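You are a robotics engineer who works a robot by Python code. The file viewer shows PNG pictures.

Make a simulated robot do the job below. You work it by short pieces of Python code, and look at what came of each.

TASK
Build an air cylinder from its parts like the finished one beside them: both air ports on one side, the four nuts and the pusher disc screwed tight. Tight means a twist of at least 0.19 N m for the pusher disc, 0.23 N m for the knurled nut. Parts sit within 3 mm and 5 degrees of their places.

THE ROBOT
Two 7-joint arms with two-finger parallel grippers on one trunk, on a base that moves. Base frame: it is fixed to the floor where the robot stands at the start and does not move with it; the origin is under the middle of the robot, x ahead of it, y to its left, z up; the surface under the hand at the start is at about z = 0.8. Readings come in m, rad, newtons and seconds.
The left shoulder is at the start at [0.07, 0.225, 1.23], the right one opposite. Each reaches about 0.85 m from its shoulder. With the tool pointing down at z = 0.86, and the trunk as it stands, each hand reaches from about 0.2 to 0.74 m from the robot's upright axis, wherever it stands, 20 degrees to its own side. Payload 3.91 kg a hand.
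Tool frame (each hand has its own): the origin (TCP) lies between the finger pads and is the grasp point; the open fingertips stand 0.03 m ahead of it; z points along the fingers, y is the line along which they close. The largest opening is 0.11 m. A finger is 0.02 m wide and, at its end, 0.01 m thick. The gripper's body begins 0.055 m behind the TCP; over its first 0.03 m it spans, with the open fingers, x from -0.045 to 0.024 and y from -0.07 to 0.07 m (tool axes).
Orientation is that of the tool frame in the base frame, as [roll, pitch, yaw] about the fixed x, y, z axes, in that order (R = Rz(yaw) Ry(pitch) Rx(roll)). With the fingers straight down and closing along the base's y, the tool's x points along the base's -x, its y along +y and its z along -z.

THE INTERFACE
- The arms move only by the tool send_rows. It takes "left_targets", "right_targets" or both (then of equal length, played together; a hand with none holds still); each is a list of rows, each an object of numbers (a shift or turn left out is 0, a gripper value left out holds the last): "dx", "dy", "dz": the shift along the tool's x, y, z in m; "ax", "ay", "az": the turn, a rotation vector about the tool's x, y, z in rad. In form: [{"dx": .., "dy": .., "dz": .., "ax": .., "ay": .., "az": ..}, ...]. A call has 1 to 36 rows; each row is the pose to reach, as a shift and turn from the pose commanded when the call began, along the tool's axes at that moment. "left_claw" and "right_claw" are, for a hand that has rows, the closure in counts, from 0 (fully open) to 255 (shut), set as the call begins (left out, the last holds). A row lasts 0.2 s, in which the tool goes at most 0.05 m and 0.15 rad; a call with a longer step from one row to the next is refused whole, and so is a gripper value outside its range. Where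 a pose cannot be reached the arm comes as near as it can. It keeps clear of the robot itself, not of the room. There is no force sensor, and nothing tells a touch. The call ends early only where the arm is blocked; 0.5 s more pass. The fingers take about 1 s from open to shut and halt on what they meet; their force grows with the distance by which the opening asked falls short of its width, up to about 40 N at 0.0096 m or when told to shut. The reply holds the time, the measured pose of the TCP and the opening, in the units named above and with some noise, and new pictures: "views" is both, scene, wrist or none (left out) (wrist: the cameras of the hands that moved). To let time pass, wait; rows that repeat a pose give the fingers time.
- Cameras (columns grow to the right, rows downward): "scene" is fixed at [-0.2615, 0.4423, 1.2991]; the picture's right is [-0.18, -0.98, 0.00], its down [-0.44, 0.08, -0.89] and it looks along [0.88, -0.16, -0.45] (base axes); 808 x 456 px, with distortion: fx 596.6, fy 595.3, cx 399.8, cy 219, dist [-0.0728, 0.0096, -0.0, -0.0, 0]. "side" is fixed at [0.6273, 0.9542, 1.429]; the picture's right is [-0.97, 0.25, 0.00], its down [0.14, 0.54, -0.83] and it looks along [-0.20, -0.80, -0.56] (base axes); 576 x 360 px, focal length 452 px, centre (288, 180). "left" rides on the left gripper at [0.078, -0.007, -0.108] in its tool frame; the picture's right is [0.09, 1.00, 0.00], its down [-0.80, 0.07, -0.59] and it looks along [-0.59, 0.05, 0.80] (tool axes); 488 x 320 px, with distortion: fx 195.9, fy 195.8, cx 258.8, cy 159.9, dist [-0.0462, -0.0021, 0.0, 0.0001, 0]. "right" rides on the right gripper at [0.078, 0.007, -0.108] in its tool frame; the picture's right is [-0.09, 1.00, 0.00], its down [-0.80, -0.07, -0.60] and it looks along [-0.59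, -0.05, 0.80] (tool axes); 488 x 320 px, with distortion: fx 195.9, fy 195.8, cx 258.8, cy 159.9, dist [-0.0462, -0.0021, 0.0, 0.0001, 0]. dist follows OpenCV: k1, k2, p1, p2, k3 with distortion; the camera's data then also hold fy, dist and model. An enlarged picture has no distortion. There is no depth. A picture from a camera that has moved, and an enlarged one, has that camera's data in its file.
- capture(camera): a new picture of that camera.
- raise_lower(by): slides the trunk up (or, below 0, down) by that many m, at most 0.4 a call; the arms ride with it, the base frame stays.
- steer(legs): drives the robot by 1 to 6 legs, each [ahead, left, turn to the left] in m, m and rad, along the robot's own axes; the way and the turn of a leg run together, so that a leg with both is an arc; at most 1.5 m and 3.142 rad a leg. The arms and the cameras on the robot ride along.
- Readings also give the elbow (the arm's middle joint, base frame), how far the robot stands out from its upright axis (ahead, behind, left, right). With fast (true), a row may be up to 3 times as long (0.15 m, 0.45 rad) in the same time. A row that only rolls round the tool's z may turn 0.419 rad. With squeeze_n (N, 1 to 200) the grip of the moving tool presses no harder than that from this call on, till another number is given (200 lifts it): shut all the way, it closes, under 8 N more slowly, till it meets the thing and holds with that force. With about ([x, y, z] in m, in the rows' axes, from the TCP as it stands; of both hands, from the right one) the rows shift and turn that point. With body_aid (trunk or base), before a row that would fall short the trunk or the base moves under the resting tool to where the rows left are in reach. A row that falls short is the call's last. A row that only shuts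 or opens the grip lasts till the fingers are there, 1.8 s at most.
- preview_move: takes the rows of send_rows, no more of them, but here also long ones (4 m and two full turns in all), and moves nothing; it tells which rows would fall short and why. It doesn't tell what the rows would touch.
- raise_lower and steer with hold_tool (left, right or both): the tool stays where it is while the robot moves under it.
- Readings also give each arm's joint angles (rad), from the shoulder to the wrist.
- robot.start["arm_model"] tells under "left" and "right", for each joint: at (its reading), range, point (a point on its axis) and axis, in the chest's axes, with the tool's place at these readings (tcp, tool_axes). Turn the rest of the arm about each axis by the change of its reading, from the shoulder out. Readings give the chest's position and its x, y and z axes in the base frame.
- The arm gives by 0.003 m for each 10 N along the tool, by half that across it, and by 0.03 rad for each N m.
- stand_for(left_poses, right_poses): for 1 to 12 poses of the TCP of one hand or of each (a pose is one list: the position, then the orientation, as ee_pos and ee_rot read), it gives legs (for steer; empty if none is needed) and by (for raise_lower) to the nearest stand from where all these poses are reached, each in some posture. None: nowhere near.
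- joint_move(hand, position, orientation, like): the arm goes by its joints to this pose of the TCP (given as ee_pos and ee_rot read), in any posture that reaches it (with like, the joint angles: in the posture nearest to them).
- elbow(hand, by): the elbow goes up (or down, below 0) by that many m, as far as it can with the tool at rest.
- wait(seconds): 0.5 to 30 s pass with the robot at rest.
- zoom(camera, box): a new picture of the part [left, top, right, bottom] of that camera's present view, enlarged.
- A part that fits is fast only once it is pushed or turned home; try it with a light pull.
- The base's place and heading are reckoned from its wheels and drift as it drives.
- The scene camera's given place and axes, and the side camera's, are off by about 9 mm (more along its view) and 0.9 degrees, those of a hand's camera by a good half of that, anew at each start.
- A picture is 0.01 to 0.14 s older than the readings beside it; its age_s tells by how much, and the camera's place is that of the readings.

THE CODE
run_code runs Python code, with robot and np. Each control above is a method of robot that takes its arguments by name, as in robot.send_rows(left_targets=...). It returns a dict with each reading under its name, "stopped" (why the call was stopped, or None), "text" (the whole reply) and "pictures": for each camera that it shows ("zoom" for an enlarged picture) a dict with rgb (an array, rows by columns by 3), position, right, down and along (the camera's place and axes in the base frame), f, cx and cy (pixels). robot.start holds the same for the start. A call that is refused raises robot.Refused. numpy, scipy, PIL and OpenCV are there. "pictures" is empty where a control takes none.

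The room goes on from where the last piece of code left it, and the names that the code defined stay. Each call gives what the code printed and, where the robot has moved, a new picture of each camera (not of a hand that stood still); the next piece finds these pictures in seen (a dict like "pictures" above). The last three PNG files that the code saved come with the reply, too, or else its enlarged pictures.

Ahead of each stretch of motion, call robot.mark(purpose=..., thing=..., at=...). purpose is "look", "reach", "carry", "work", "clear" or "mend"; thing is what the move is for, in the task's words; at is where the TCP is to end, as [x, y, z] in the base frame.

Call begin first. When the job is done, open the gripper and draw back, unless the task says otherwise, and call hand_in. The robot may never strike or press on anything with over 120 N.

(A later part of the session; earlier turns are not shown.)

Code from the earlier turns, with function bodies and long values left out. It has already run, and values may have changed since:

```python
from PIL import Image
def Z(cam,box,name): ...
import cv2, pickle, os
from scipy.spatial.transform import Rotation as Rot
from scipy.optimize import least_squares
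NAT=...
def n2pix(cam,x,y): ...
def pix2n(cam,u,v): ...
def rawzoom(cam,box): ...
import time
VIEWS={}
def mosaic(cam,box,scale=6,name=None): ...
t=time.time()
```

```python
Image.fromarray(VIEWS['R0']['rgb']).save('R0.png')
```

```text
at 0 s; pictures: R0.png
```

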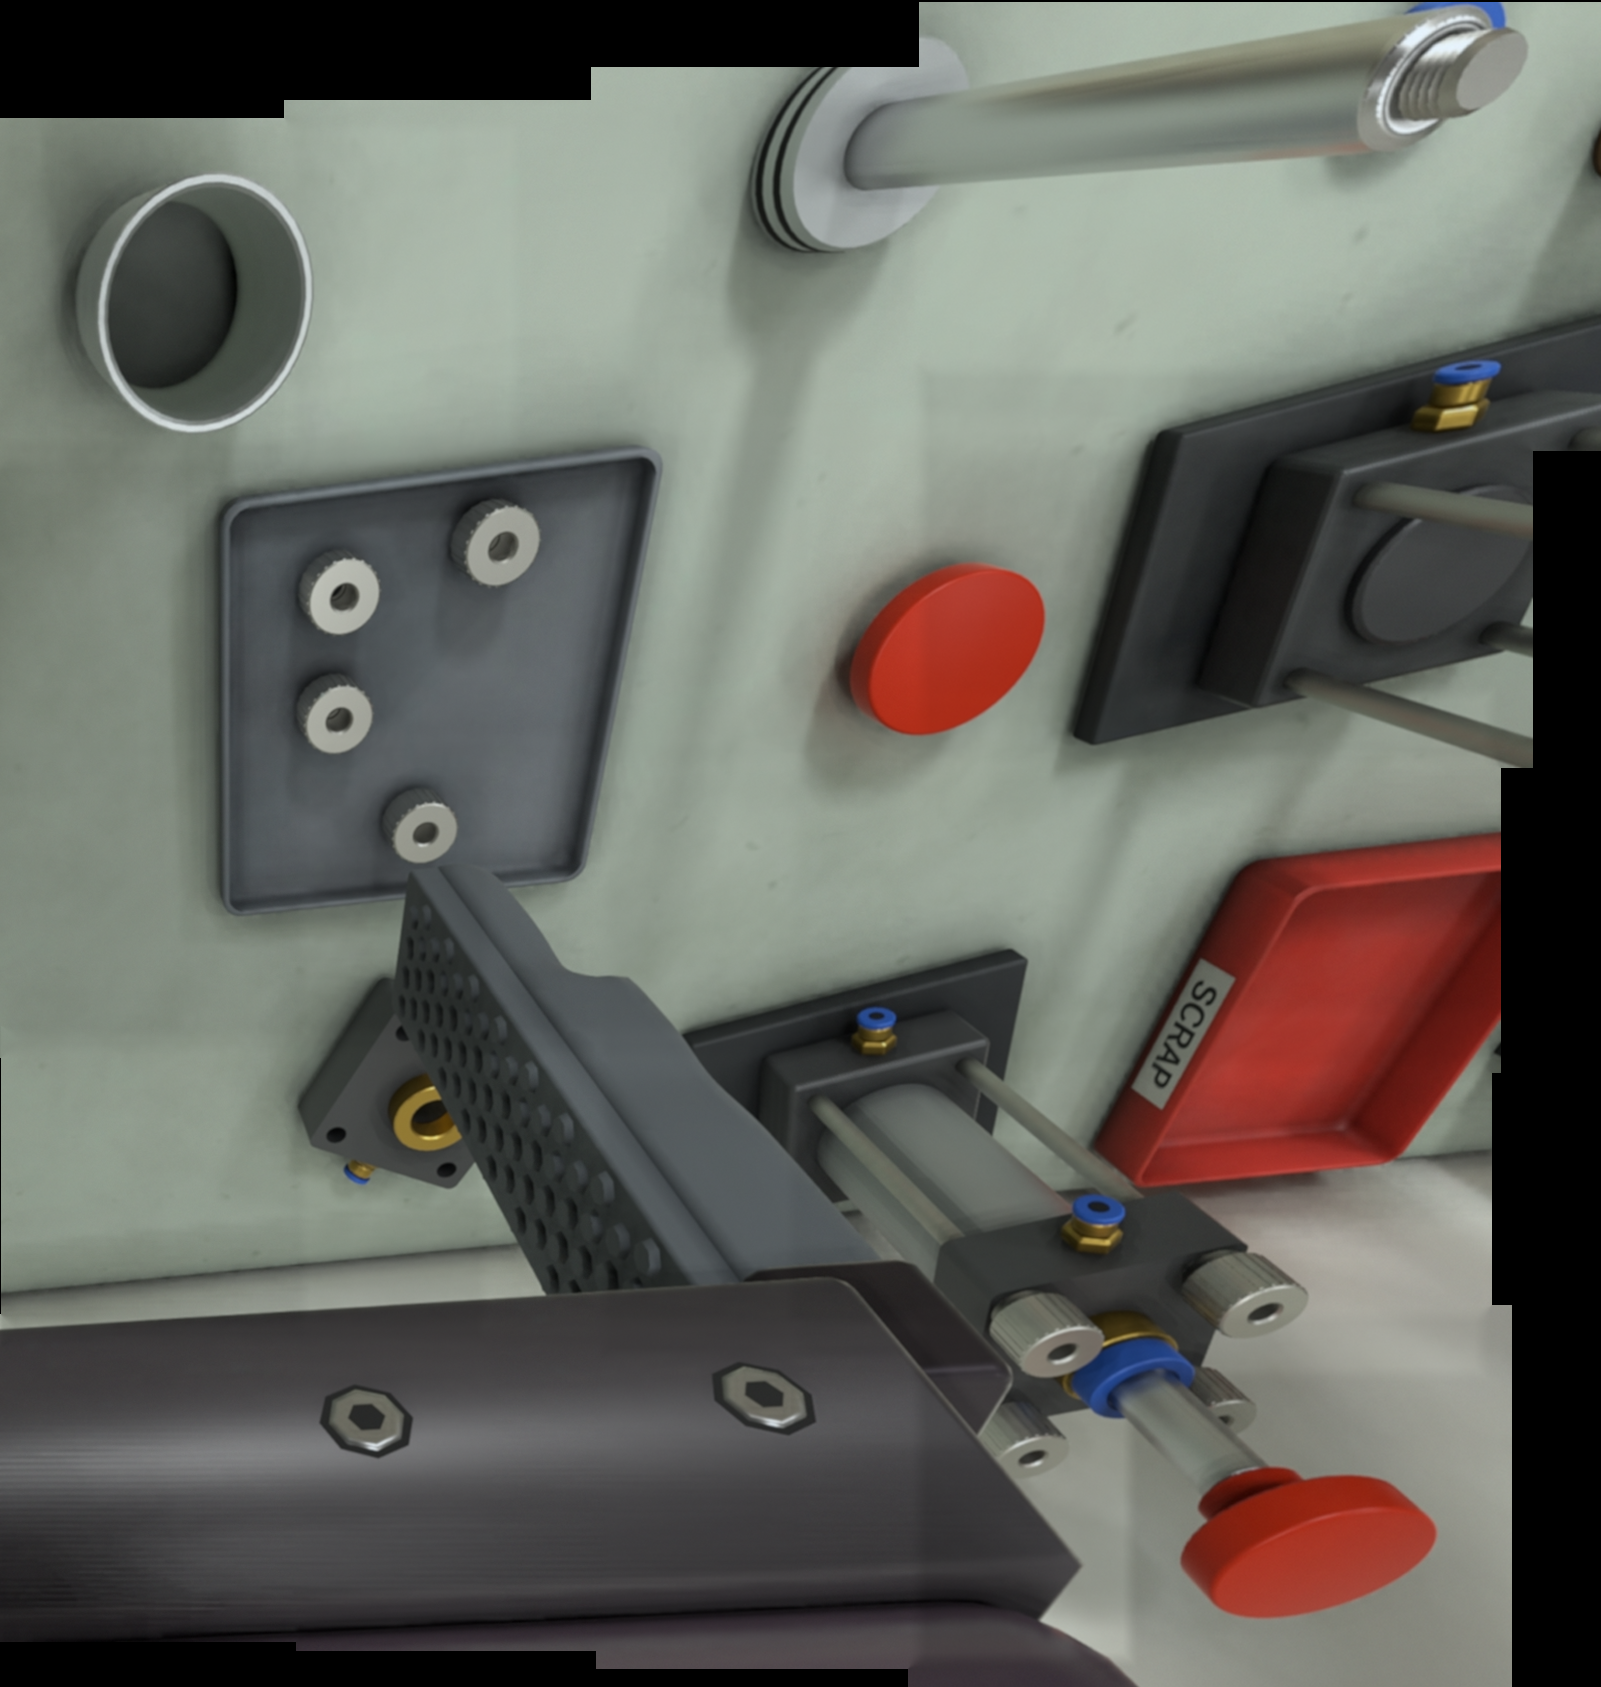

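```python
OBS={
'nutA':dict(sc0=(1400,877),sd0=(845,563),R0=(425,832)),
'nutB':dict(sc0=(1556,937),sd0=(963,479),L0=(801,652),R0=(339,719)),
'nutC':dict(sc0=(1606,1007),sd0=(1080,458),L0=(757,549),R0=(344,597)),
'nutD':dict(sc0=(1447,1044),sd0=(1143,543),L0=(892,532),R0=(503,546)),
'ptop':dict(sc0=(1216,684),sd0=(1541,229),L0=(778,439),R0=(1490,70)),
'btop':dict(sc0=(1957,925),sd0=(1283,171)),
'disc':dict(sc0=(864,1011),sd0=(1105,918),L0=(1361,686),R0=(956,652)),
'ring':dict(sc0=(590,1408),sd0=(1702,1089),L0=(1606,285)),
'brown':dict(sc0=(251,1306),sd0=(1777,1275),L0=(1848,386)),
'rNL':dict(sc0=(242,678),sd0=(1500,914),L0=(1825,829)),
'rNR':dict(sc0=(475,644),sd0=(1378,743),L0=(1608,844)),
'rFL':dict(sc0=(221,593),sd0=(1254,996),L0=(1824,987)),
'rFR':dict(sc0=(440,561),sd0=(1146,813)),
'spig':dict(sc0=(401,1035),sd0=(1302,1237),L0=(1705,691)),
'port':dict(sc0=(437,1194),L0=(1695,532),R0=(1468,368)),
'fport0':dict(sc0=(748,787),R0=(876,1016)),
'fport1':dict(sc0=(723,440),R0=(1099,1207)),
'fNL':dict(sc0=(604,325),sd0=(420,730),R0=(1266,1312)),
'fNR':dict(sc0=(779,300),sd0=(358,580),R0=(1062,1352)),
'fFL':dict(sc0=(558,275),sd0=(150,816)),
'fFR':dict(sc0=(728,253),sd0=(105,656),R0=(1032,1458)),
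'cFR':dict(sc0=(1363,673),sd0=(415,565),R0=(336,1135)),
'cNR':dict(sc0=(1331,742),sd0=(581,590),R0=(402,1033)),
'cNL':dict(sc0=(1166,723),sd0=(510,706)),
'cFL':dict(sc0=(1206,656),R0=(446,1170)),
'bush':dict(sc0=(1267,668),sd0=(462,607)),
'fdisc':dict(sc0=(652,88),sd0=(204,456)),
'filtport':dict(sd0=(1002,161),L0=(140,474)),
'filtscrew':dict(sd0=(1005,203),L0=(200,457)),
}
CAL={c:np.zeros(6) for c in NAT}   # correction in camera frame: shift, rotvec
def campose(V,cal=None):
    c=(cal or CAL)[V['cam']]
    return V['pos']+V['R']@c[:3], V['R']@Rot.from_rotvec(c[3:]).as_matrix()
def proj(V,P,cal=None):
    p,R=campose(V,cal); q=(np.asarray(P)-p)@R
    return np.stack([V['cx']+V['f']*q[...,0]/q[...,2],V['cy']+V['f']*q[...,1]/q[...,2]],-1)
def ray(V,uv,cal=None):
    p,R=campose(V,cal); d=R@np.array([(uv[0]-V['cx'])/V['f'],(uv[1]-V['cy'])/V['f'],1.]); return p,d/np.linalg.norm(d)
def tri(obs):
    A=np.zeros((3,3));b=np.zeros(3)
    for k,uv in obs.items():
        p,d=ray(VIEWS[k],uv); M=np.eye(3)-np.outer(d,d); A+=M;b+=M@p
    return np.linalg.solve(A,b)
def onz(V,uv,z):
    p,d=ray(V,uv); return p+d*(z-p[2])/d[2]
names=list(OBS); cams=list(NAT)
X0=np.array([tri(OBS[n]) for n in names])
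sig={'scene':[.005,.005,.008]+[.009]*3,'side':[.005,.005,.008]+[.009]*3,'left':[.003]*3+[.005]*3,'right':[.003]*3+[.005]*3}
def res(x):
    cal={c:x[6*i:6*i+6] for i,c in enumerate(cams)}; X=x[24:].reshape(-1,3); r=[]
    for n,P in zip(names,X):
        for k,uv in OBS[n].items(): r+=list((proj(VIEWS[k],P,cal)-np.array(uv)-0.5)/1.0)
    for c in cams: r+=list(cal[c]/sig[c])
    D=dict(zip(names,X))
    for g in (['nutA','nutB','nutC','nutD'],['rNL','rNR','rFL','rFR'],['fNL','fNR','fFL','fFR'],['cFR','cNR','cNL','cFL']):
        z=np.array([D[n][2] for n in g]); r+=list((z-z.mean())/0.0002)
    r.append((np.mean([D[n][:2] for n in ['rNL','rNR','rFL','rFR']],0)-D['spig'][:2])[0]/0.0002)
    r.append((np.mean([D[n][:2] for n in ['rNL','rNR','rFL','rFR']],0)-D['spig'][:2])[1]/0.0002)
    return np.array(r)
s=least_squares(res,np.r_[np.zeros(24),X0.ravel()],loss='soft_l1')
for i,c in enumerate(cams): CAL[c]=s.x[6*i:6*i+6]; print(c,CAL[c])
PT=dict(zip(names,s.x[24:].reshape(-1,3)))
for n in names: print(n,PT[n],{k:np.round(proj(VIEWS[k],PT[n])-np.array(uv)-.5,1).tolist() for k,uv in OBS[n].items()})
```

```text
scene [-0.008   0.0029 -0.0138  0.0062 -0.0196  0.0065]
side [ 0.0024 -0.001   0.0051  0.003  -0.004  -0.0093]
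left [-0.0013  0.0016  0.0024  0.0033 -0.0087 -0.0024]
right [-0.0003  0.0003 -0.0012  0.0001 -0.0003 -0.    ]
nutA [0.5623 0.2105 0.8268] {'sc0': [0.0, -0.4], 'sd0': [0.3, 0.0], 'R0': [-0.0, 0.2]}
nutB [0.5142 0.1725 0.8268] {'sc0': [-0.1, 0.4], 'sd0': [0.4, -0.5], 'L0': [0.0, 0.2], 'R0': [-0.0, 0.5]}
nutC [0.4707 0.1705 0.8269] {'sc0': [0.0, -0.2], 'sd0': [-0.1, 0.5], 'L0': [-0.2, -0.1], 'R0': [-0.0, -0.1]}
nutD [0.459  0.2237 0.8269] {'sc0': [0.2, -0.2], 'sd0': [0.5, 0.0], 'L0': [0.8, -0.6], 'R0': [-0.4, 0.7]}
ptop [0.3595 0.3166 0.9997] {'sc0': [0.3, 0.0], 'sd0': [-0.7, 0.5], 'L0': [0.0, 0.3], 'R0': [0.1, -0.4]}
btop [0.3784 0.1082 0.9005] {'sc0': [-0.1, 0.2], 'sd0': [-0.1, -0.4]}
disc [0.5094 0.3937 0.8273] {'sc0': [-0.5, 0.2], 'sd0': [1.2, 0.0], 'L0': [-0.6, 0.1], 'R0': [-0.2, 1.5]}
ring [0.3548 0.4814 0.8101] {'sc0': [-0.3, -0.3], 'sd0': [-0.1, 0.3], 'L0': [-0.7, -0.4]}
brown [0.3726 0.5641 0.8406] {'sc0': [0.3, -0.1], 'sd0': [0.1, 0.1], 'L0': [0.3, 0.0]}
rNL [0.4533 0.5542 0.9797] {'sc0': [0.3, 0.1], 'sd0': [0.2, 0.0], 'L0': [0.3, 0.5]}
rNR [0.4636 0.495  0.9796] {'sc0': [-0.5, -0.1], 'sd0': [-0.6, -0.8], 'L0': [0.3, -0.6]}
rFL [0.5125 0.5646 0.9797] {'sc0': [0.5, -0.7], 'sd0': [0.2, 0.5], 'L0': [0.1, -0.1]}
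rFR [0.5227 0.5054 0.9797] {'sc0': [-0.1, 0.7], 'sd0': [-0.3, -0.1]}
spig [0.488  0.5298 0.8472] {'sc0': [-0.2, 0.4], 'sd0': [0.2, -0.3], 'L0': [-0.4, 0.2]}
port [0.4324 0.5203 0.8286] {'sc0': [-0.4, -0.1], 'L0': [-0.3, 0.3], 'R0': [-0.2, -0.4]}
fport0 [0.6649 0.4184 0.8287] {'sc0': [-0.1, -0.1], 'R0': [-0.1, -0.1]}
fport1 [0.6647 0.4187 0.9579] {'sc0': [-0.0, -0.0], 'R0': [-0.0, -0.0]}
fNL [0.6833 0.4544 0.9939] {'sc0': [-0.0, 0.2], 'sd0': [0.2, 0.1], 'R0': [-0.1, 0.4]}
fNR [0.6978 0.3954 0.9939] {'sc0': [0.5, 0.5], 'sd0': [0.1, 0.4], 'R0': [0.2, 0.6]}
fFL [0.7421 0.4689 0.9939] {'sc0': [-0.4, 0.4], 'sd0': [-0.1, -0.4]}
fFR [0.7564 0.4099 0.9938] {'sc0': [-2.3, 0.2], 'sd0': [-0.1, -1.2], 'R0': [-0.2, -0.2]}
cFR [0.7065 0.1861 0.8334] {'sc0': [0.4, -0.7], 'sd0': [-0.2, 0.7], 'R0': [-0.0, -1.0]}
cNR [0.6522 0.2117 0.8333] {'sc0': [0.4, -0.5], 'sd0': [-0.8, -0.7], 'R0': [3.4, -1.5]}
cNL [0.6774 0.2664 0.8335] {'sc0': [0.8, 0.4], 'sd0': [-0.1, 1.3]}
cFL [0.7327 0.2405 0.8333] {'sc0': [0.1, -0.6], 'R0': [0.2, -0.3]}
bush [0.6899 0.227  0.8459] {'sc0': [-0.5, 1.1], 'sd0': [-0.3, -1.1]}
fdisc [0.7195 0.4319 1.0629] {'sc0': [0.4, -1.0], 'sd0': [0.2, 0.6]}
filtport [ 0.4602 -0.0423  0.8283] {'sd0': [0.2, 0.4], 'L0': [-0.2, 0.2]}
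filtscrew [ 0.4602 -0.0396  0.8091] {'sd0': [-0.2, -0.4], 'L0': [0.2, -0.3]}
at 0 s; pictures: none, as the robot has not moved
```

```python
def dia(k,P,uv1,uv2):
    V=VIEWS[k]; p,d1=ray(V,uv1); p,d2=ray(V,uv2)
    # distance of each ray from vertical axis through P
    out=[]
    for d in (d1,d2):
        n=np.cross(d,[0,0,1]); n/=np.linalg.norm(n); out.append((np.array(P)-p)@n)
    return np.round(np.array([abs(out[0]-out[1]),(out[0]+out[1])/2])*1000,2)
print('barrel out',dia('sd0',PT['btop'],(1208.5,172),(1357,172)),dia('sc0',PT['btop'],(1849,918),(2064,934)))
print('barrel in',dia('sd0',PT['btop'],(1215.5,172),(1350.5,172)),dia('sc0',PT['btop'],(1859,918),(2054,934)))
print('piston',dia('sc0',PT['ptop'],(1118,1320),(1306,1320)),'rod',dia('sc0',PT['ptop'],(1175,800),(1257.5,800)),'thread',dia('sc0',PT['ptop'],(1192,700),(1242,700)))
print('nut',dia('sc0',PT['nutD'],(1404,1050),(1491,1050)),'hole',dia('sc0',PT['nutD'],(1430,1044),(1465,1044)))
print('tie',dia('sd0',PT['rFL'],(1234,1100),(1269,1100)))
print('ring',dia('sc0',PT['ring'],(527,1412),(652,1404)),dia('sc0',PT['ring'],(548,1410),(632,1406)))
print('disc',dia('sc0',PT['disc'],(769,1018),(958,1010)))
print('bush',dia('sc0',PT['bush'],(1218,668),(1316,668)),dia('sc0',PT['bush'],(1237,668),(1297,668)))
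print('caphole',dia('sc0',PT['cNR'],(1318,742),(1344.5,742)))
print('spigot',dia('sc0',PT['spig'],(316,1042),(487,1028)))
def zon(k,uv,xy):
    p,d=ray(VIEWS[k],uv); t=(np.array(xy[:2])-p[:2])@d[:2]/(d[:2]@d[:2]); return p+t*d
print('table pts',[tri(o) for o in [dict(sc0=(783,1278),sd0=(1578,1166),L0=(1626,401)),dict(sc0=(1655,1376),L0=(751,115)),dict(sc0=(897,918),sd0=(822,941),R0=(775,885))]])
def crop(k,P,half,name=None,curves=(),up=1):
    V=VIEWS[k]; c=proj(V,P); l=int(c[0]-half);t=int(c[1]-half)
    M=np.array([[up,0,-l*up+(up-1)/2],[0,up,-t*up+(up-1)/2]],float)
    im=cv2.warpAffine(V['rgb'],M,(2*half*up,2*half*up),flags=cv2.INTER_CUBIC)
    for cu in curves:
        q=(proj(V,cu)-[l,t])*up-0.5
        for a in q: cv2.circle(im,(int(a[0]*16),int(a[1]*16)),14,(255,0,255),-1,cv2.LINE_AA,4)
    if name: Image.fromarray(im).save(name+'.png')
    return im
def circ(c,r,z=None,n=48):
    a=np.linspace(0,2*np.pi,n,endpoint=False); return np.c_[c[0]+r*np.cos(a),c[1]+r*np.sin(a),np.full(n,c[2] if z is None else z)]
mosaic('scene',[170,30,350,160],6,'sc0f')
mosaic('side',[370,70,490,210],6,'sd0f')
Image.fromarray(VIEWS['sc0f']['rgb']).save('a.png');Image.fromarray(VIEWS['sd0f']['rgb']).save('b.png')
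```

```text
barrel out [55.79  0.27] [55.43  0.52]
barrel in [50.72  0.17] [50.33  0.46]
piston [50.15 -0.19] rod [20.09 -0.1 ] thread [11.98 -0.07]
nut [25.77  0.01] hole [10.36  0.08]
tie [7.73 0.08]
ring [31.82  0.09] [21.35  0.  ]
disc [57.7   0.11]
bush [35.61  0.02] [21.8   0.01]
caphole [9.39 0.25]
spigot [48.42 -0.25]
table pts [array([0.3965, 0.4675, 0.7999]), array([0.3295, 0.2024, 0.8009]), array([0.5981, 0.3697, 0.8113])]
at 0 s; pictures: a.png, b.png
```

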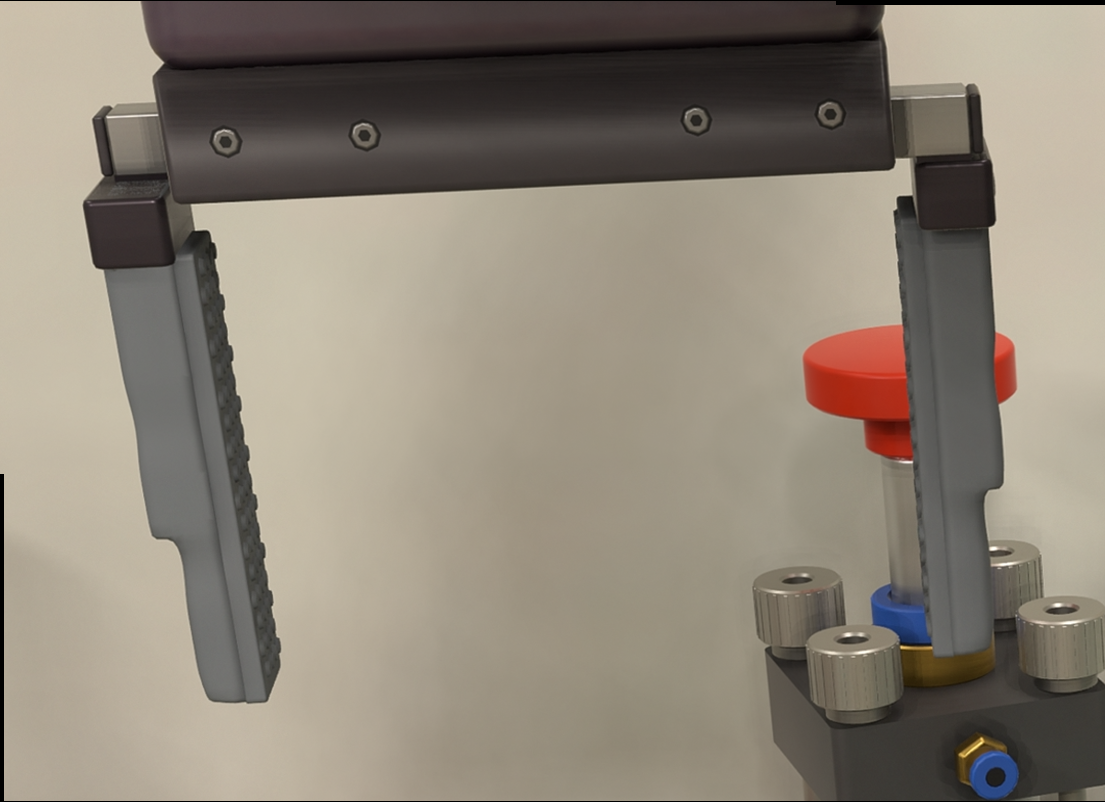

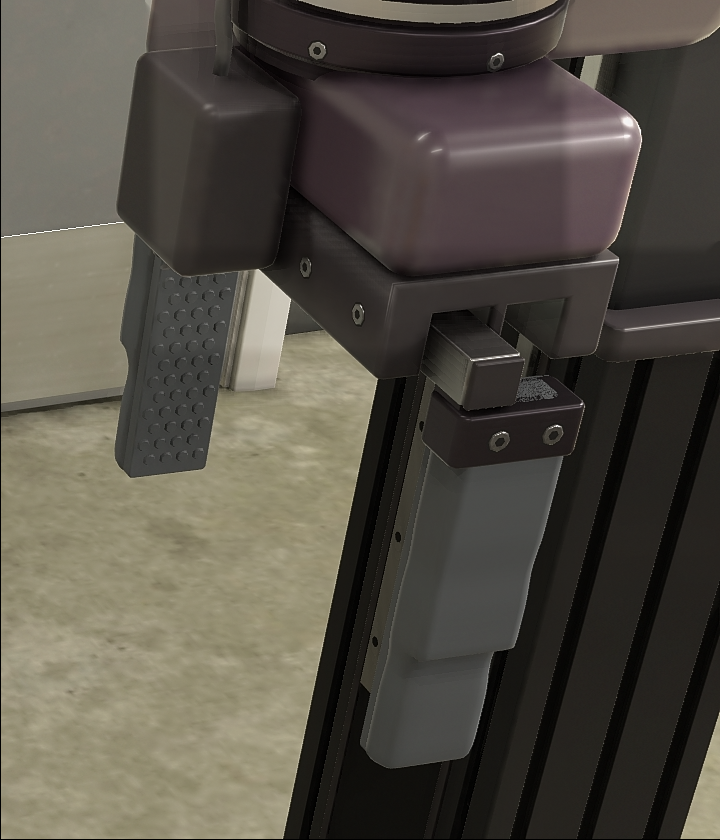

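```python
def Rm(rpy): return Rot.from_euler('xyz',rpy).as_matrix()
S0=robot.start
pL=np.array(S0['left_ee_pos']);RL=Rm(S0['left_ee_rot'])
T=lambda P:np.round((P-pL)@RL*1000,1)
def ony(k,uv,ytool,ax=1):
    p,d=ray(VIEWS[k],uv); n=RL[:,ax]; return p+d*((pL+n*ytool-p)@n)/(d@n)
for n,o in dict(step=dict(sd0f=(514,647),sc0f=(151,535)),tip=dict(sd0f=(470,757),sc0f=(206,697)),car=dict(sd0f=(575,452),sc0f=(94,266)),top=dict(sd0f=(562,457),sc0f=(105,270)),
   padtipR_near=dict(sd0f=(205,468),sc0f=(934,655)),body=dict(sd0f=(598,355),sc0f=(174,201))).items():
    P=tri(o); print(n,T(P),[np.round(proj(VIEWS[k],P)-uv,1) for k,uv in o.items()])
print('outer face in side view')
for uv in [(412,659),(514,647),(400,630),(415,560),(530,570),(540,535),(430,470),(562,457)]: print(uv,T(ony('sd0f',uv,0.0705)))
print('profile in scene view')
for uv in [(105,270),(123,400),(137,440),(150,533),(178,540),(187,620),(205,695),(246,700),(267,700),(988,230),(996,400),(1003,485),(985,495),(990,600),(985,650),(934,655),(955,655)]: print(uv,T(ony('sc0f',uv,0.011,0)))
print('pad R in side'); 
for uv in [(131,476),(205,468),(147,345),(222,335),(160,270),(234,278)]: print(uv,T(ony('sd0f',uv,-0.055)))
```

```text
step [12.4 68.7 -2.2] [array([-0. , -0.1]), array([-0.1,  0.1])]
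tip [11.2 64.9 26.7] [array([-0.8, -1.2]), array([-1.2,  1.2])]
car [ 13.9  70.  -46.5] [array([-0.2, -0.5]), array([-0.4,  0.5])]
top [ 12.1  68.9 -45.2] [array([-0.7, -1.4]), array([-1.1,  1.4])]
padtipR_near [ 12.  -57.2  27.4] [array([-0.3, -0.6]), array([-0.5,  0.8])]
body [ 25.5  54.4 -57.9] [array([-0.9, -2.1]), array([-1.6,  2.3])]
outer face in side view
(412, 659) [-11.1  70.5  -4.1]
(514, 647) [11.  70.5 -3.5]
(400, 630) [-15.2  70.5 -11.5]
(415, 560) [-15.3  70.5 -27.2]
(530, 570) [ 10.3  70.5 -21.3]
(540, 535) [ 10.5  70.5 -29.1]
(430, 470) [-16.3  70.5 -46.8]
(562, 457) [ 11.1  70.5 -46. ]
profile in scene view
(105, 270) [ 11.   68.9 -45.2]
(123, 400) [ 11.   69.6 -24.3]
(137, 440) [ 11.   68.6 -17.7]
(150, 533) [11.  69.1 -2.1]
(178, 540) [11.  64.8 -0.7]
(187, 620) [11.  65.6 13. ]
(205, 695) [11.  64.8 26.2]
(246, 700) [11.  58.3 27.5]
(267, 700) [11.  54.9 27.8]
(988, 230) [ 11.  -71.5 -44.6]
(996, 400) [ 11.  -71.  -16.3]
(1003, 485) [ 11.  -71.2  -1.7]
(985, 495) [ 11.  -68.   -0.1]
(990, 600) [ 11.  -67.7  18.4]
(985, 650) [ 11.  -66.2  27.3]
(934, 655) [ 11.  -57.4  27.6]
(955, 655) [ 11.  -61.   27.8]
pad R in side
(131, 476) [ -8.3 -55.   25.8]
(205, 468) [ 10.8 -55.   26.1]
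(147, 345) [ -9.2 -55.   -9. ]
(222, 335) [  9.5 -55.   -9.3]
(160, 270) [ -8.8 -55.  -27.9]
(234, 278) [ 10.1 -55.  -23.8]
at 0 s; pictures: none, as the robot has not moved
```

```python
r=robot.capture(camera='left'); print(r.keys()); print(r['text'])
for i in range(4):
    r=robot.capture(camera='left'); p=r['pictures']['left']; print(r.get('time_s'),r.get('left_ee_pos'),r.get('left_ee_rot'),p['position'],p['along'],p['age_s'])
def Rd(psi): return Rot.from_euler('z',psi,degrees=True).as_matrix()@np.diag([-1.,1,-1])
def rpy(R): return Rot.from_matrix(R).as_euler('xyz').tolist()
def row(p0,R0,p,R):
    d=R0.T@(np.array(p)-p0); a=Rot.from_matrix(R0.T@R).as_rotvec()
    return dict(dx=float(d[0]),dy=float(d[1]),dz=float(d[2]),ax=float(a[0]),ay=float(a[1]),az=float(a[2]))
for n,p,psi in [('cap',[0.692,0.226,0.853],-25),('asm',[0.488,0.53,1.0],10),('asm hi',[0.488,0.53,1.2],10),('pist',[0.36,0.317,0.99],10)]:
    r=robot.preview_move(left_targets=[row(pL,RL,p,Rd(psi))]); print(n,r['text'])
print(r.keys())
```

```text
dict_keys(['stopped', 'text', 'taken', 'pictures'])
taken
None None None [0.2623 0.4898 1.2411] [ 0.5912  0.0503 -0.8049] 0.036
None None None [0.2623 0.4898 1.2411] [ 0.5912  0.0503 -0.8049] 0.036
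None None None [0.2623 0.4898 1.2411] [ 0.5912  0.0503 -0.8049] 0.036
None None None [0.2623 0.4898 1.2411] [ 0.5912  0.0503 -0.8049] 0.036
cap left hand would fall short: row 1 (row 1: joint 1, 2 at its end (1 is at the shoulder); short by 0.169 m and 0.14 rad; another posture of the arm reaches the last pose; with body_aid the robot looks for a place from which the rows are in reach)
asm every row is in reach
asm hi every row is in reach
pist every row is in reach
dict_keys(['stopped', 'text', 'every row is in reach', 'pictures'])
at 0 s; pictures: scene, side
```

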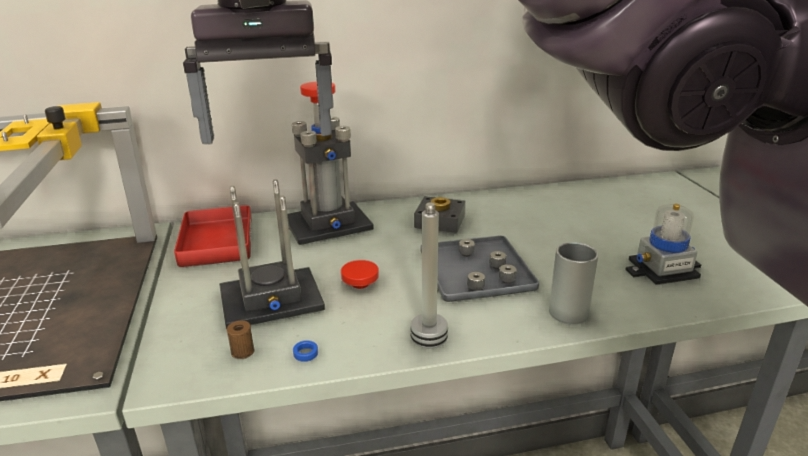

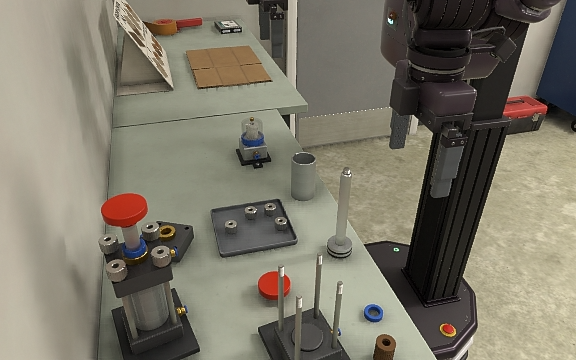

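```python
AM=S0['arm_model']
def fk(h,q,full=False):
    m=AM[h]; R=np.eye(3); t=np.zeros(3); pts=[];axs=[]
    for i in range(7):
        a=np.array(m['axis'][i]); a=a/np.linalg.norm(a); p=np.array(m['point'][i])
        pts.append(R@p+t); axs.append(R@a)
        Ri=Rot.from_rotvec(a*(q[i]-m['at'][i])).as_matrix()
        t=R@(p-Ri@p)+t; R=R@Ri
    P=R@np.array(m['tcp'])+t; Q=R@Rot.from_matrix(np.array(m['tool_axes']).T).as_matrix()
    return (P,Q,np.array(pts),np.array(axs)) if full else (P,Q)
CH=np.array([0.0039,0.0033,1.2305]); 
for h in ('left','right'):
    P,Q,pts,axs=fk(h,np.zeros(7),True); print(h,P,'\n',Q,'\n',pts,'\n',axs)
    P,Q=fk(h,S0[h+'_joint angles']); print(P+CH,S0[h+'_ee_pos'])
LIM=np.array(AM['left']['range'])
def ik(h,p,R,q0,ch=None,yaw=0,n=60,w=None):
    ch=CH if ch is None else np.array(ch); Rz=Rot.from_euler('z',yaw).as_matrix()
    p=Rz.T@(np.array(p)-ch); R=Rz.T@R; q=np.array(q0,float)
    for it in range(n):
        P,Q,pts,axs=fk(h,q,True)
        e=np.r_[p-P,0.3*Rot.from_matrix(R@Q.T).as_rotvec()]
        if np.linalg.norm(e)<1e-5: break
        J=np.vstack([np.cross(axs,P-pts).T,0.3*axs.T])
        free=np.ones(7,bool)
        for _ in range(3):
            Jf=J*free; dq=Jf.T@np.linalg.solve(Jf@Jf.T+1e-4*np.eye(6),e)
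            bad=((q<=LIM[:,0]+1e-6)&(dq<0))|((q>=LIM[:,1]-1e-6)&(dq>0))
            if not bad.any(): break
            free&=~bad
        dq*=min(1,0.3/max(1e-9,abs(dq).max()))
        q=np.clip(q+dq,LIM[:,0],LIM[:,1])
    return q,np.linalg.norm(e)
rng=np.random.default_rng(0)
def sols(h,p,R,ch=None,yaw=0,N=40):
    out=[]
    for i in range(N):
        q,e=ik(h,p,R,rng.uniform(LIM[:,0],LIM[:,1]),ch,yaw)
        if e<1e-4: out.append(q)
    return out
for n,p,psi in [('barrel',[0.378,0.108,0.9],10),('cap',[0.692,0.226,0.853],-25),('asm',[0.488,0.53,1.0],10),('pist',[0.36,0.317,0.99],10)]:
    ss=sols('left',p,Rd(psi)); print(n,len(ss))
    ss.sort(key=lambda q:q[0])
    for q in ss[::2]: print('  ',np.round(q,2),np.round(fk('left',q,True)[2][3]+CH,2))
```

```text
left [ 0.069   0.224  -0.8491] 
 [[-1.     -0.      0.0029]
 [-0.      1.      0.0022]
 [-0.0029  0.0022 -1.    ]] 
 [[ 0.0664  0.1522  0.0007]
 [ 0.0664  0.2222  0.0009]
 [ 0.0667  0.2224 -0.0891]
 [ 0.0873  0.2229 -0.2991]
 [ 0.0681  0.2235 -0.5841]
 [ 0.0684  0.2237 -0.6591]
 [ 0.0686  0.2238 -0.7141]] 
 [[ 0.     -1.     -0.0023]
 [ 1.      0.0001  0.003 ]
 [-0.0031 -0.0022  1.    ]
 [ 0.     -1.     -0.0022]
 [ 1.      0.0001  0.003 ]
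 [-0.     -1.     -0.0022]
 [-0.0029 -0.0022  1.    ]]
[0.3358 0.4949 1.1374] [0.3379, 0.4974, 1.1327]
right [ 0.0691 -0.2257 -0.8502] 
 [[-1.      0.      0.0033]
 [ 0.      1.      0.0024]
 [-0.0033  0.0024 -1.    ]] 
 [[ 0.0664 -0.1578  0.    ]
 [ 0.0664 -0.2278 -0.0002]
 [ 0.0667 -0.2276 -0.0902]
 [ 0.0874 -0.2271 -0.3001]
 [ 0.0683 -0.2264 -0.5852]
 [ 0.0686 -0.2263 -0.6602]
 [ 0.0687 -0.2261 -0.7152]] 
 [[ 0.     -1.     -0.0023]
 [-1.      0.     -0.003 ]
 [ 0.003   0.0024 -1.    ]
 [ 0.     -1.     -0.0024]
 [-1.      0.     -0.0032]
 [-0.     -1.     -0.0024]
 [ 0.0033  0.0024 -1.    ]]
[0.4381 0.0453 1.168 ] [0.4416, 0.0476, 1.1634]
barrel 2
   [ 1.98  0.43 -2.28  2.08 -0.94  0.09 -2.99] [0.33 0.34 1.33]
cap 9
   [ 1.   -0.01  0.    0.5   0.04 -1.5  -0.48] [0.33 0.22 1.09]
   [ 1.02 -0.03  0.01  0.47  0.22 -1.49 -0.64] [0.34 0.22 1.09]
   [ 1.07 -0.05  0.03  0.39  0.42 -1.45 -0.82] [0.34 0.21 1.1 ]
   [ 1.11 -0.07  0.06  0.32  0.51 -1.41 -0.91] [0.35 0.21 1.12]
   [ 1.23  0.07 -0.14  0.09 -0.6  -1.28  0.12] [0.36 0.24 1.15]
asm 17
   [-1.1   2.02  0.95  1.19 -1.47  0.26  1.76] [0.2  0.49 1.29]
   [-0.94  2.08  0.66  1.24 -1.34  0.39  1.83] [0.21 0.48 1.31]
   [-0.79  2.19  0.34  1.3  -1.14  0.55  1.95] [0.21 0.47 1.34]
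   [ 1.77  0.09  1.75  1.19  1.47  0.25 -2.67] [0.36 0.27 1.29]
   [ 1.77  0.09  1.75  1.19  1.46  0.26 -2.67] [0.36 0.27 1.29]
   [ 1.78  0.09  1.77  1.2   1.45  0.28 -2.68] [0.36 0.27 1.29]
   [2.28 0.3  2.46 1.44 0.48 0.79 3.  ] [0.29 0.33 1.4 ]
   [2.28 0.31 2.46 1.44 0.48 0.79 3.  ] [0.29 0.33 1.41]
   [2.34 0.36 2.56 1.46 0.28 0.82 2.87] [0.28 0.34 1.41]
pist 10
   [-0.87  1.84  0.88  2.22 -1.46  0.13  2.61] [0.15 0.51 1.28]
   [-0.45  2.05  0.35  2.25 -1.18  0.24  2.66] [0.15 0.49 1.35]
   [-0.33  2.38  0.06  2.28 -0.79  0.35  2.77] [0.16 0.43 1.43]
   [ 2.31  1.3  -2.3   2.22 -1.45  0.14  2.61] [0.15 0.51 1.29]
   [ 2.36  1.28 -2.37  2.23 -1.42  0.15  2.62] [0.15 0.51 1.29]
at 0 s; pictures: none, as the robot has not moved
```

```python
KEY=[('barrel',[0.378,0.108,0.90],10),('barrelup',[0.40,0.15,1.05],10),('asm_lo',[0.488,0.53,0.9435],10),('pist',[0.36,0.317,0.955],10),('pistup',[0.40,0.38,1.15],10),('asm_hi',[0.488,0.53,1.15],10),
 ('cap',[0.692,0.226,0.854],-25),('nutA',[0.562,0.21,0.85],0),('nutC',[0.47,0.17,0.85],0),('ring',[0.355,0.481,0.832],10),('disc',[0.509,0.394,0.845],10),('FL',[0.5125,0.565,1.017],10)]
def margin(q): return np.minimum(q-LIM[:,0],LIM[:,1]-q)[:6].min()
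def best(h,p,R,ch,yaw=0):
    b=(-1,None)
    for q0 in ([0.3,0.2,0,1.2,0,-1.5,0],[0.3,0.6,-0.5,1.5,0,-1.2,0],[0.3,0.5,0.5,1.2,0,-1.5,0],[-0.3,0.3,-0.3,1.8,0,-1.5,0],[0.5,1.0,-0.8,1.5,-0.8,-1.0,0]):
        q,e=ik(h,p,R,q0,ch,yaw,n=30)
        if e<2e-4 and margin(q)>b[0]: b=(margin(q),q)
    return b
def Rh(az,up=1):
    z=np.array([np.cos(np.radians(az)),np.sin(np.radians(az)),0]); x=np.array([0,0,up*1.]); return np.c_[x,np.cross(z,x),z]
for bx,by in [(0,0),(0.1,0),(0.1,0.08),(0.14,0.08),(0.1,0.15)]:
  for dz in (0,0.1,0.2):
    ch=CH+[bx,by,dz]
    ms=[best('left',p,Rd(psi),ch)[0] for n,p,psi in KEY]
    mr=best('right',[0.481,0.517,1.016],Rh(62),ch)[0]
    print(bx,by,dz,np.round(ms,2),round(mr,2))
print('wall',onz(VIEWS['sc0'],(1600,600),0.80),onz(VIEWS['sc0'],(400,718),0.80),'front',onz(VIEWS['sc0'],(1400,1465),0.80),onz(VIEWS['sc0'],(2100,1362),0.80))
```

```text
0 0 0 [-1.   -1.    0.    0.01 -1.   -1.    0.43  0.17  0.09  0.27  0.16  0.  ] -1
0 0 0.1 [ 0.22 -1.    0.22  0.09 -1.    0.   -1.    0.39  0.36  0.41  0.43  0.12] -1
0 0 0.2 [ 0.45  0.07  0.52  0.33  0.01  0.   -1.    0.55  0.6   0.57  0.6   0.38] -1
0.1 0 0 [-1.   -1.    0.   -1.   -1.   -1.    0.2   0.08  0.08  0.13  0.09 -1.  ] -1
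0.1 0 0.1 [ 0.29 -1.    0.13  0.16 -1.   -1.    0.44  0.36  0.37  0.4   0.37  0.  ] -1
0.1 0 0.2 [0.56 0.13 0.41 0.37 0.   0.   0.44 0.55 0.5  0.6  0.49 0.24] -1
0.1 0.08 0 [-1.   -1.    0.   -1.   -1.   -1.    0.22  0.09  0.07  0.31  0.09 -1.  ] -1
0.1 0.08 0.1 [ 0.24 -1.    0.13  0.09 -1.   -1.    0.4   0.36  0.36  0.25  0.37  0.01] -1
0.1 0.08 0.2 [0.52 0.09 0.38 0.33 0.   0.   0.34 0.56 0.57 0.59 0.43 0.19] -1
0.14 0.08 0 [-1.   -1.    0.   -1.   -1.   -1.    0.16  0.07  0.09  0.22  0.09 -1.  ] -1
0.14 0.08 0.1 [ 0.26 -1.    0.26  0.01 -1.   -1.    0.35  0.36  0.38  0.27  0.34  0.05] -1
0.14 0.08 0.2 [ 0.54  0.13  0.34  0.26 -1.    0.    0.5   0.59  0.57  0.56  0.41  0.18] -1
0.1 0.15 0 [-1.   -1.    0.01 -1.    0.01 -1.    0.24  0.1   0.07  0.22  0.09  0.  ] 0.0
0.1 0.15 0.1 [ 0.22 -1.    0.11  0.08 -1.   -1.    0.36  0.34  0.36  0.34  0.37  0.02] 0.0
0.1 0.15 0.2 [ 0.5   0.07  0.36  0.35 -1.    0.   -1.    0.46  0.53  0.61  0.5   0.17] 0.0
wall [0.8277 0.0519 0.8   ] [0.8077 0.5467 0.8   ] front [0.3075 0.2781 0.8   ] [0.3147 0.0841 0.8   ]
at 0 s; pictures: none, as the robot has not moved
```

```python
import matplotlib
matplotlib.use('Agg')
import matplotlib.pyplot as plt
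def rodb(a,th):
    K=np.array([[0,-a[2],a[1]],[a[2],0,-a[0]],[-a[1],a[0],0]])
    return np.eye(3)+np.sin(th)[:,None,None]*K+(1-np.cos(th))[:,None,None]*(K@K)
def fkb(h,q):
    m=AM[h]; N=len(q); R=np.tile(np.eye(3),(N,1,1)); t=np.zeros((N,3)); pts=[];axs=[]
    for i in range(7):
        a=np.array(m['axis'][i]); a=a/np.linalg.norm(a); p=np.array(m['point'][i])
        pts.append(R@p+t); axs.append(R@a)
        Ri=rodb(a,q[:,i]-m['at'][i]); t=np.einsum('nij,nj->ni',R,p-Ri@p)+t; R=R@Ri
    return R@np.array(m['tcp'])+t, R@Rot.from_matrix(np.array(m['tool_axes']).T).as_matrix(), np.stack(pts,1), np.stack(axs,1)
def ikb(h,p,R,ch,yaw=0,N=600,free7=True,q0=None):
    Rz=Rot.from_euler('z',yaw).as_matrix(); p=Rz.T@(np.array(p)-ch); R=Rz.T@R
    q=rng.uniform(LIM[:,0],LIM[:,1],(N,7)) if q0 is None else np.array(q0,float)
    for it in range(40):
        P,Q,pts,axs=fkb(h,q)
        e=np.c_[p-P,0.3*Rot.from_matrix(R@Q.transpose(0,2,1)).as_rotvec()]
        J=np.concatenate([np.cross(axs,P[:,None]-pts),0.3*axs],2)
        dq=np.einsum('nij,nj->ni',J,np.linalg.solve(J.transpose(0,2,1)@J+1e-4*np.eye(6),e[...,None])[...,0])
        dq*=np.minimum(1,0.5/np.maximum(1e-9,abs(dq).max(1)))[:,None]
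        q=q+dq
    q=(q+np.pi)%(2*np.pi)-np.pi
    n=6 if free7 else 7
    mg=np.minimum(q-LIM[:,0],LIM[:,1]-q)[:,:n].min(1)
    ok=(np.linalg.norm(e,axis=1)<1e-4)&(mg>0)
    return q[ok],mg[ok],pts[ok,3]@Rz.T+ch
def fam(q): return np.where(q[:,5]<-0.6,0,np.where(q[:,1]>np.pi/2,1,2))
def scan(bx,by,dz,yaw=0,keys=None):
    ch=CH+[bx,by,dz]; out=[]
    for n,p,psi in keys or KEY:
        q,mg,el=ikb('left',p,Rd(psi),ch,yaw); f=fam(q)
        out.append([mg[f==k].max() if (f==k).any() else -1 for k in range(3)])
    return np.round(np.array(out).T,2)
print([k[0] for k in KEY])
for bx,by in [(0,0),(0.1,0.0),(0.1,0.1)]:
  for dz in (-0.2,-0.1,0,0.2):
    print(bx,by,dz);print(scan(bx,by,dz))
```

```text
Traceback (most recent call last):
  File "code13", line 2, in <module>
    import matplotlib
ModuleNotFoundError: No module named 'matplotlib'
at 0 s; pictures: none, as the robot has not moved
```

```python
def rodb(a,th):
    K=np.array([[0,-a[2],a[1]],[a[2],0,-a[0]],[-a[1],a[0],0]])
    return np.eye(3)+np.sin(th)[:,None,None]*K+(1-np.cos(th))[:,None,None]*(K@K)
def fkb(h,q):
    m=AM[h]; N=len(q); R=np.tile(np.eye(3),(N,1,1)); t=np.zeros((N,3)); pts=[];axs=[]
    for i in range(7):
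        a=np.array(m['axis'][i]); a=a/np.linalg.norm(a); p=np.array(m['point'][i])
        pts.append(R@p+t); axs.append(R@a)
        Ri=rodb(a,q[:,i]-m['at'][i]); t=np.einsum('nij,nj->ni',R,p-Ri@p)+t; R=R@Ri
    return R@np.array(m['tcp'])+t, R@Rot.from_matrix(np.array(m['tool_axes']).T).as_matrix(), np.stack(pts,1), np.stack(axs,1)
def ikb(h,p,R,ch,yaw=0,N=600,free7=True,q0=None):
    Rz=Rot.from_euler('z',yaw).as_matrix(); p=Rz.T@(np.array(p)-ch); R=Rz.T@R
    q=rng.uniform(LIM[:,0],LIM[:,1],(N,7)) if q0 is None else np.array(q0,float)
    for it in range(40):
        P,Q,pts,axs=fkb(h,q)
        e=np.c_[p-P,0.3*Rot.from_matrix(R@Q.transpose(0,2,1)).as_rotvec()]
        J=np.concatenate([np.cross(axs,P[:,None]-pts),0.3*axs],2)
        dq=np.einsum('nij,nj->ni',J,np.linalg.solve(J.transpose(0,2,1)@J+1e-4*np.eye(6),e[...,None])[...,0])
        dq*=np.minimum(1,0.5/np.maximum(1e-9,abs(dq).max(1)))[:,None]
        q=q+dq
    q=(q+np.pi)%(2*np.pi)-np.pi
    n=6 if free7 else 7
    mg=np.minimum(q-LIM[:,0],LIM[:,1]-q)[:,:n].min(1)
    ok=(np.linalg.norm(e,axis=1)<1e-4)&(mg>0)
    return q[ok],mg[ok],pts[ok,3]@Rz.T+ch
def fam(q): return np.where(q[:,5]<-0.6,0,np.where(q[:,1]>np.pi/2,1,2))
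def scan(bx,by,dz,yaw=0,keys=None):
    ch=CH+[bx,by,dz]; out=[]
    for n,p,psi in keys or KEY:
        q,mg,el=ikb('left',p,Rd(psi),ch,yaw); f=fam(q)
        out.append([mg[f==k].max() if (f==k).any() else -1 for k in range(3)])
    return np.round(np.array(out).T,2)
print([k[0] for k in KEY])
for bx,by in [(0,0),(0.1,0.0),(0.1,0.1)]:
  for dz in (-0.2,-0.1,0,0.2):
    print(bx,by,dz);print(scan(bx,by,dz))
```

```text
['barrel', 'barrelup', 'asm_lo', 'pist', 'pistup', 'asm_hi', 'cap', 'nutA', 'nutC', 'ring', 'disc', 'FL']
0 0 -0.2
[[-1.   -1.   -1.   -1.   -1.   -1.    0.19 -1.   -1.   -1.   -1.   -1.  ]
 [ 0.04 -1.    0.13  0.2  -1.    0.02 -1.   -1.    0.07  0.37  0.25  0.04]
 [ 0.36  0.12  0.38 -1.   -1.    0.1  -1.    0.24  0.3   0.39  0.25  0.15]]
0 0 -0.1
[[-1.   -1.   -1.   -1.   -1.   -1.    0.36 -1.   -1.   -1.   -1.   -1.  ]
 [ 0.02  0.07  0.28  0.25 -1.   -1.   -1.   -1.    0.01  0.53  0.23  0.14]
 [ 0.35  0.3   0.39  0.03  0.12  0.23 -1.    0.33  0.35  0.41  0.25  0.34]]
0 0 0
[[-1.   -1.   -1.   -1.   -1.   -1.    0.43  0.17  0.09  0.13  0.16 -1.  ]
 [-1.    0.13  0.28  0.29  0.2   0.13 -1.   -1.   -1.    0.45  0.01  0.26]
 [ 0.41  0.31  0.42  0.14  0.16  0.35 -1.    0.4   0.4   0.41  0.39  0.37]]
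0 0 0.2
[[ 0.49  0.07  0.6   0.35 -1.   -1.   -1.    0.55  0.61  0.69  0.73  0.48]
 [-1.   -1.   -1.   -1.    0.46  0.3  -1.   -1.   -1.   -1.   -1.   -1.  ]
 [ 0.52  0.4   0.55  0.54  0.19  0.41 -1.    0.43  0.59  0.81  0.64  0.42]]
0.1 0.0 -0.2
[[-1.   -1.   -1.   -1.   -1.   -1.   -1.   -1.   -1.   -1.   -1.   -1.  ]
 [ 0.04  0.08  0.21  0.02 -1.   -1.   -1.    0.15  0.2   0.28  0.34  0.05]
 [ 0.04 -1.    0.45 -1.   -1.    0.14  0.23  0.26  0.25  0.28  0.21  0.36]]
0.1 0.0 -0.1
[[-1.   -1.   -1.   -1.   -1.   -1.   -1.   -1.   -1.   -1.   -1.   -1.  ]
 [ 0.02  0.11  0.36 -1.   -1.   -1.   -1.    0.1   0.13  0.35  0.46  0.26]
 [ 0.03  0.11  0.49 -1.   -1.    0.28  0.31  0.31  0.3   0.35  0.21  0.51]]
0.1 0.0 0
[[-1.   -1.   -1.   -1.   -1.   -1.    0.21  0.08  0.08  0.13  0.09 -1.  ]
 [-1.    0.03  0.46 -1.    0.18  0.2  -1.   -1.   -1.    0.51  0.24  0.41]
 [ 0.15  0.03  0.47 -1.    0.01  0.44  0.39  0.4   0.4   0.43  0.36  0.49]]
0.1 0.0 0.2
[[ 0.58  0.13  0.43  0.37 -1.   -1.    0.44  0.62  0.64  0.58  0.66  0.24]
 [-1.   -1.   -1.   -1.    0.2   0.47 -1.   -1.   -1.    0.01 -1.    0.08]
 [ 0.52  0.26  0.6   0.43  0.17  0.48 -1.    0.61  0.62  0.96  0.71  0.43]]
0.1 0.1 -0.2
[[-1.   -1.   -1.   -1.   -1.   -1.   -1.   -1.   -1.   -1.   -1.   -1.  ]
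 [-1.   -1.    0.21 -1.   -1.   -1.   -1.   -1.   -1.    0.03  0.31  0.07]
 [ 0.26  0.13  0.19 -1.   -1.   -1.    0.28  0.37  0.37 -1.    0.12  0.31]]
0.1 0.1 -0.1
[[-1.   -1.   -1.   -1.   -1.   -1.   -1.   -1.   -1.   -1.   -1.   -1.  ]
 [-1.   -1.    0.36 -1.    0.04 -1.   -1.   -1.   -1.    0.11  0.34  0.24]
 [ 0.25  0.26  0.28 -1.   -1.    0.2   0.33  0.38  0.41  0.09  0.24  0.35]]
0.1 0.1 0
[[-1.   -1.   -1.   -1.   -1.   -1.    0.22  0.09  0.07  0.18  0.09 -1.  ]
 [-1.   -1.    0.48 -1.    0.09  0.19 -1.   -1.   -1.    0.3   0.11  0.38]
 [ 0.34  0.2   0.28 -1.   -1.    0.21  0.39  0.42  0.42  0.22  0.37  0.36]]
0.1 0.1 0.2
[[ 0.52  0.09  0.37  0.39 -1.   -1.    0.29  0.57  0.59  0.64  0.62  0.19]
 [-1.   -1.   -1.   -1.    0.07  0.48 -1.   -1.   -1.   -1.   -1.    0.14]
 [ 0.45  0.4   0.58  0.38  0.07  0.29 -1.    0.57  0.56  0.88  0.68  0.41]]
at 0 s; pictures: none, as the robot has not moved
```

```python
def rbest(bx,by,dz,yaw):
    ch=CH+[bx,by,dz]; b=(-1,)
    for az in (20,40,55,70,90):
      for up in (1,-1):
        R=Rh(az,up); q,mg,el=ikb('right',np.array([0.488,0.53,1.016])-0.012*R[:,2],R,ch,yaw,N=150,free7=False)
        if len(q) and mg.max()>b[0]: i=mg.argmax(); b=(round(mg[i],2),az,up,np.round(q[i],2),np.round(el[i],2))
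    return b
for bx,by,yaw in [(0.08,0,0),(0.08,0.05,0),(0.08,0.1,0),(0.12,0.05,0),(0.1,0,0.2),(0.1,0.05,0.2),(0.12,0.0,0.35)]:
  for dz in (0.0,0.1):
    s_=scan(bx,by,dz,yaw); print(bx,by,yaw,dz,s_[2],s_[0][6],'\n      ',rbest(bx,by,dz,yaw))
```

```text
0.08 0 0 0.0 [ 0.2   0.09  0.48 -1.    0.02  0.45  0.38  0.39  0.4   0.44  0.37  0.48] 0.24 
       (-1,)
0.08 0 0 0.1 [0.41 0.15 0.44 0.22 0.16 0.49 0.44 0.5  0.49 0.75 0.55 0.42] 0.55 
       (-1,)
0.08 0.05 0 0.0 [ 0.29  0.16  0.39 -1.   -1.    0.35  0.38  0.41  0.41  0.34  0.38  0.47] 0.25 
       (-1,)
0.08 0.05 0 0.1 [0.41 0.21 0.4  0.18 0.06 0.38 0.44 0.47 0.48 0.68 0.54 0.45] 0.5 
       (-1,)
0.08 0.1 0 0.0 [ 0.39  0.25  0.29 -1.   -1.    0.25  0.37  0.41  0.42  0.21  0.38  0.35] 0.29 
       (np.float64(0.09), 70, 1, array([ 0.84, -0.31, -1.57,  1.13,  0.23, -0.14, -2.3 ]), array([ 0.36, -0.01,  1.05]))
0.08 0.1 0 0.1 [0.43 0.3  0.36 0.16 0.04 0.27 0.36 0.48 0.47 0.6  0.53 0.35] 0.43 
       (-1,)
0.12 0.05 0 0.0 [ 0.19  0.04  0.41 -1.   -1.    0.3   0.39  0.41  0.41  0.35  0.36  0.46] 0.18 
       (-1,)
0.12 0.05 0 0.1 [ 0.4   0.1   0.38  0.08 -1.    0.39  0.47  0.49  0.47  0.34  0.56  0.46] 0.46 
       (-1,)
0.1 0 0.2 0.0 [ 0.29  0.19  0.3   0.11 -1.    0.35  0.35  0.42  0.42  0.36  0.37  0.4 ] 0.31 
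       (-1,)
0.1 0 0.2 0.1 [0.42 0.24 0.38 0.27 0.04 0.3  0.14 0.48 0.47 0.63 0.52 0.4 ] 0.36 
       (-1,)
0.1 0.05 0.2 0.0 [0.37 0.26 0.23 0.07 0.   0.24 0.32 0.43 0.43 0.37 0.4  0.31] 0.27 
       (np.float64(0.18), 90, 1, array([ 1.02, -0.23, -1.57,  1.02,  0.11,  0.16, -2.1 ]), array([ 0.44, -0.02,  1.08]))
0.1 0.05 0.2 0.1 [0.42 0.3  0.37 0.24 0.07 0.22 0.11 0.46 0.45 0.63 0.51 0.31] 0.28 
       (np.float64(0.03), 90, -1, array([ 0.81, -0.37, -1.5 ,  0.64,  0.08,  0.42,  0.82]), array([0.38, 0.01, 1.14]))
0.12 0.0 0.35 0.0 [0.33 0.24 0.27 0.15 0.1  0.24 0.18 0.43 0.44 0.38 0.4  0.3 ] 0.23 
       (np.float64(0.19), 90, -1, array([ 1.02, -0.21, -1.55,  0.98,  0.16,  0.08,  1.05]), array([ 0.47, -0.03,  1.08]))
0.12 0.0 0.35 0.1 [ 0.42  0.29  0.4   0.31  0.16  0.22 -1.    0.47  0.43  0.59  0.51  0.31] 0.19 
       (np.float64(0.02), 90, -1, array([ 0.81, -0.38, -1.44,  0.57,  0.14,  0.37,  0.81]), array([0.41, 0.  , 1.15]))
at 0 s; pictures: none, as the robot has not moved
```

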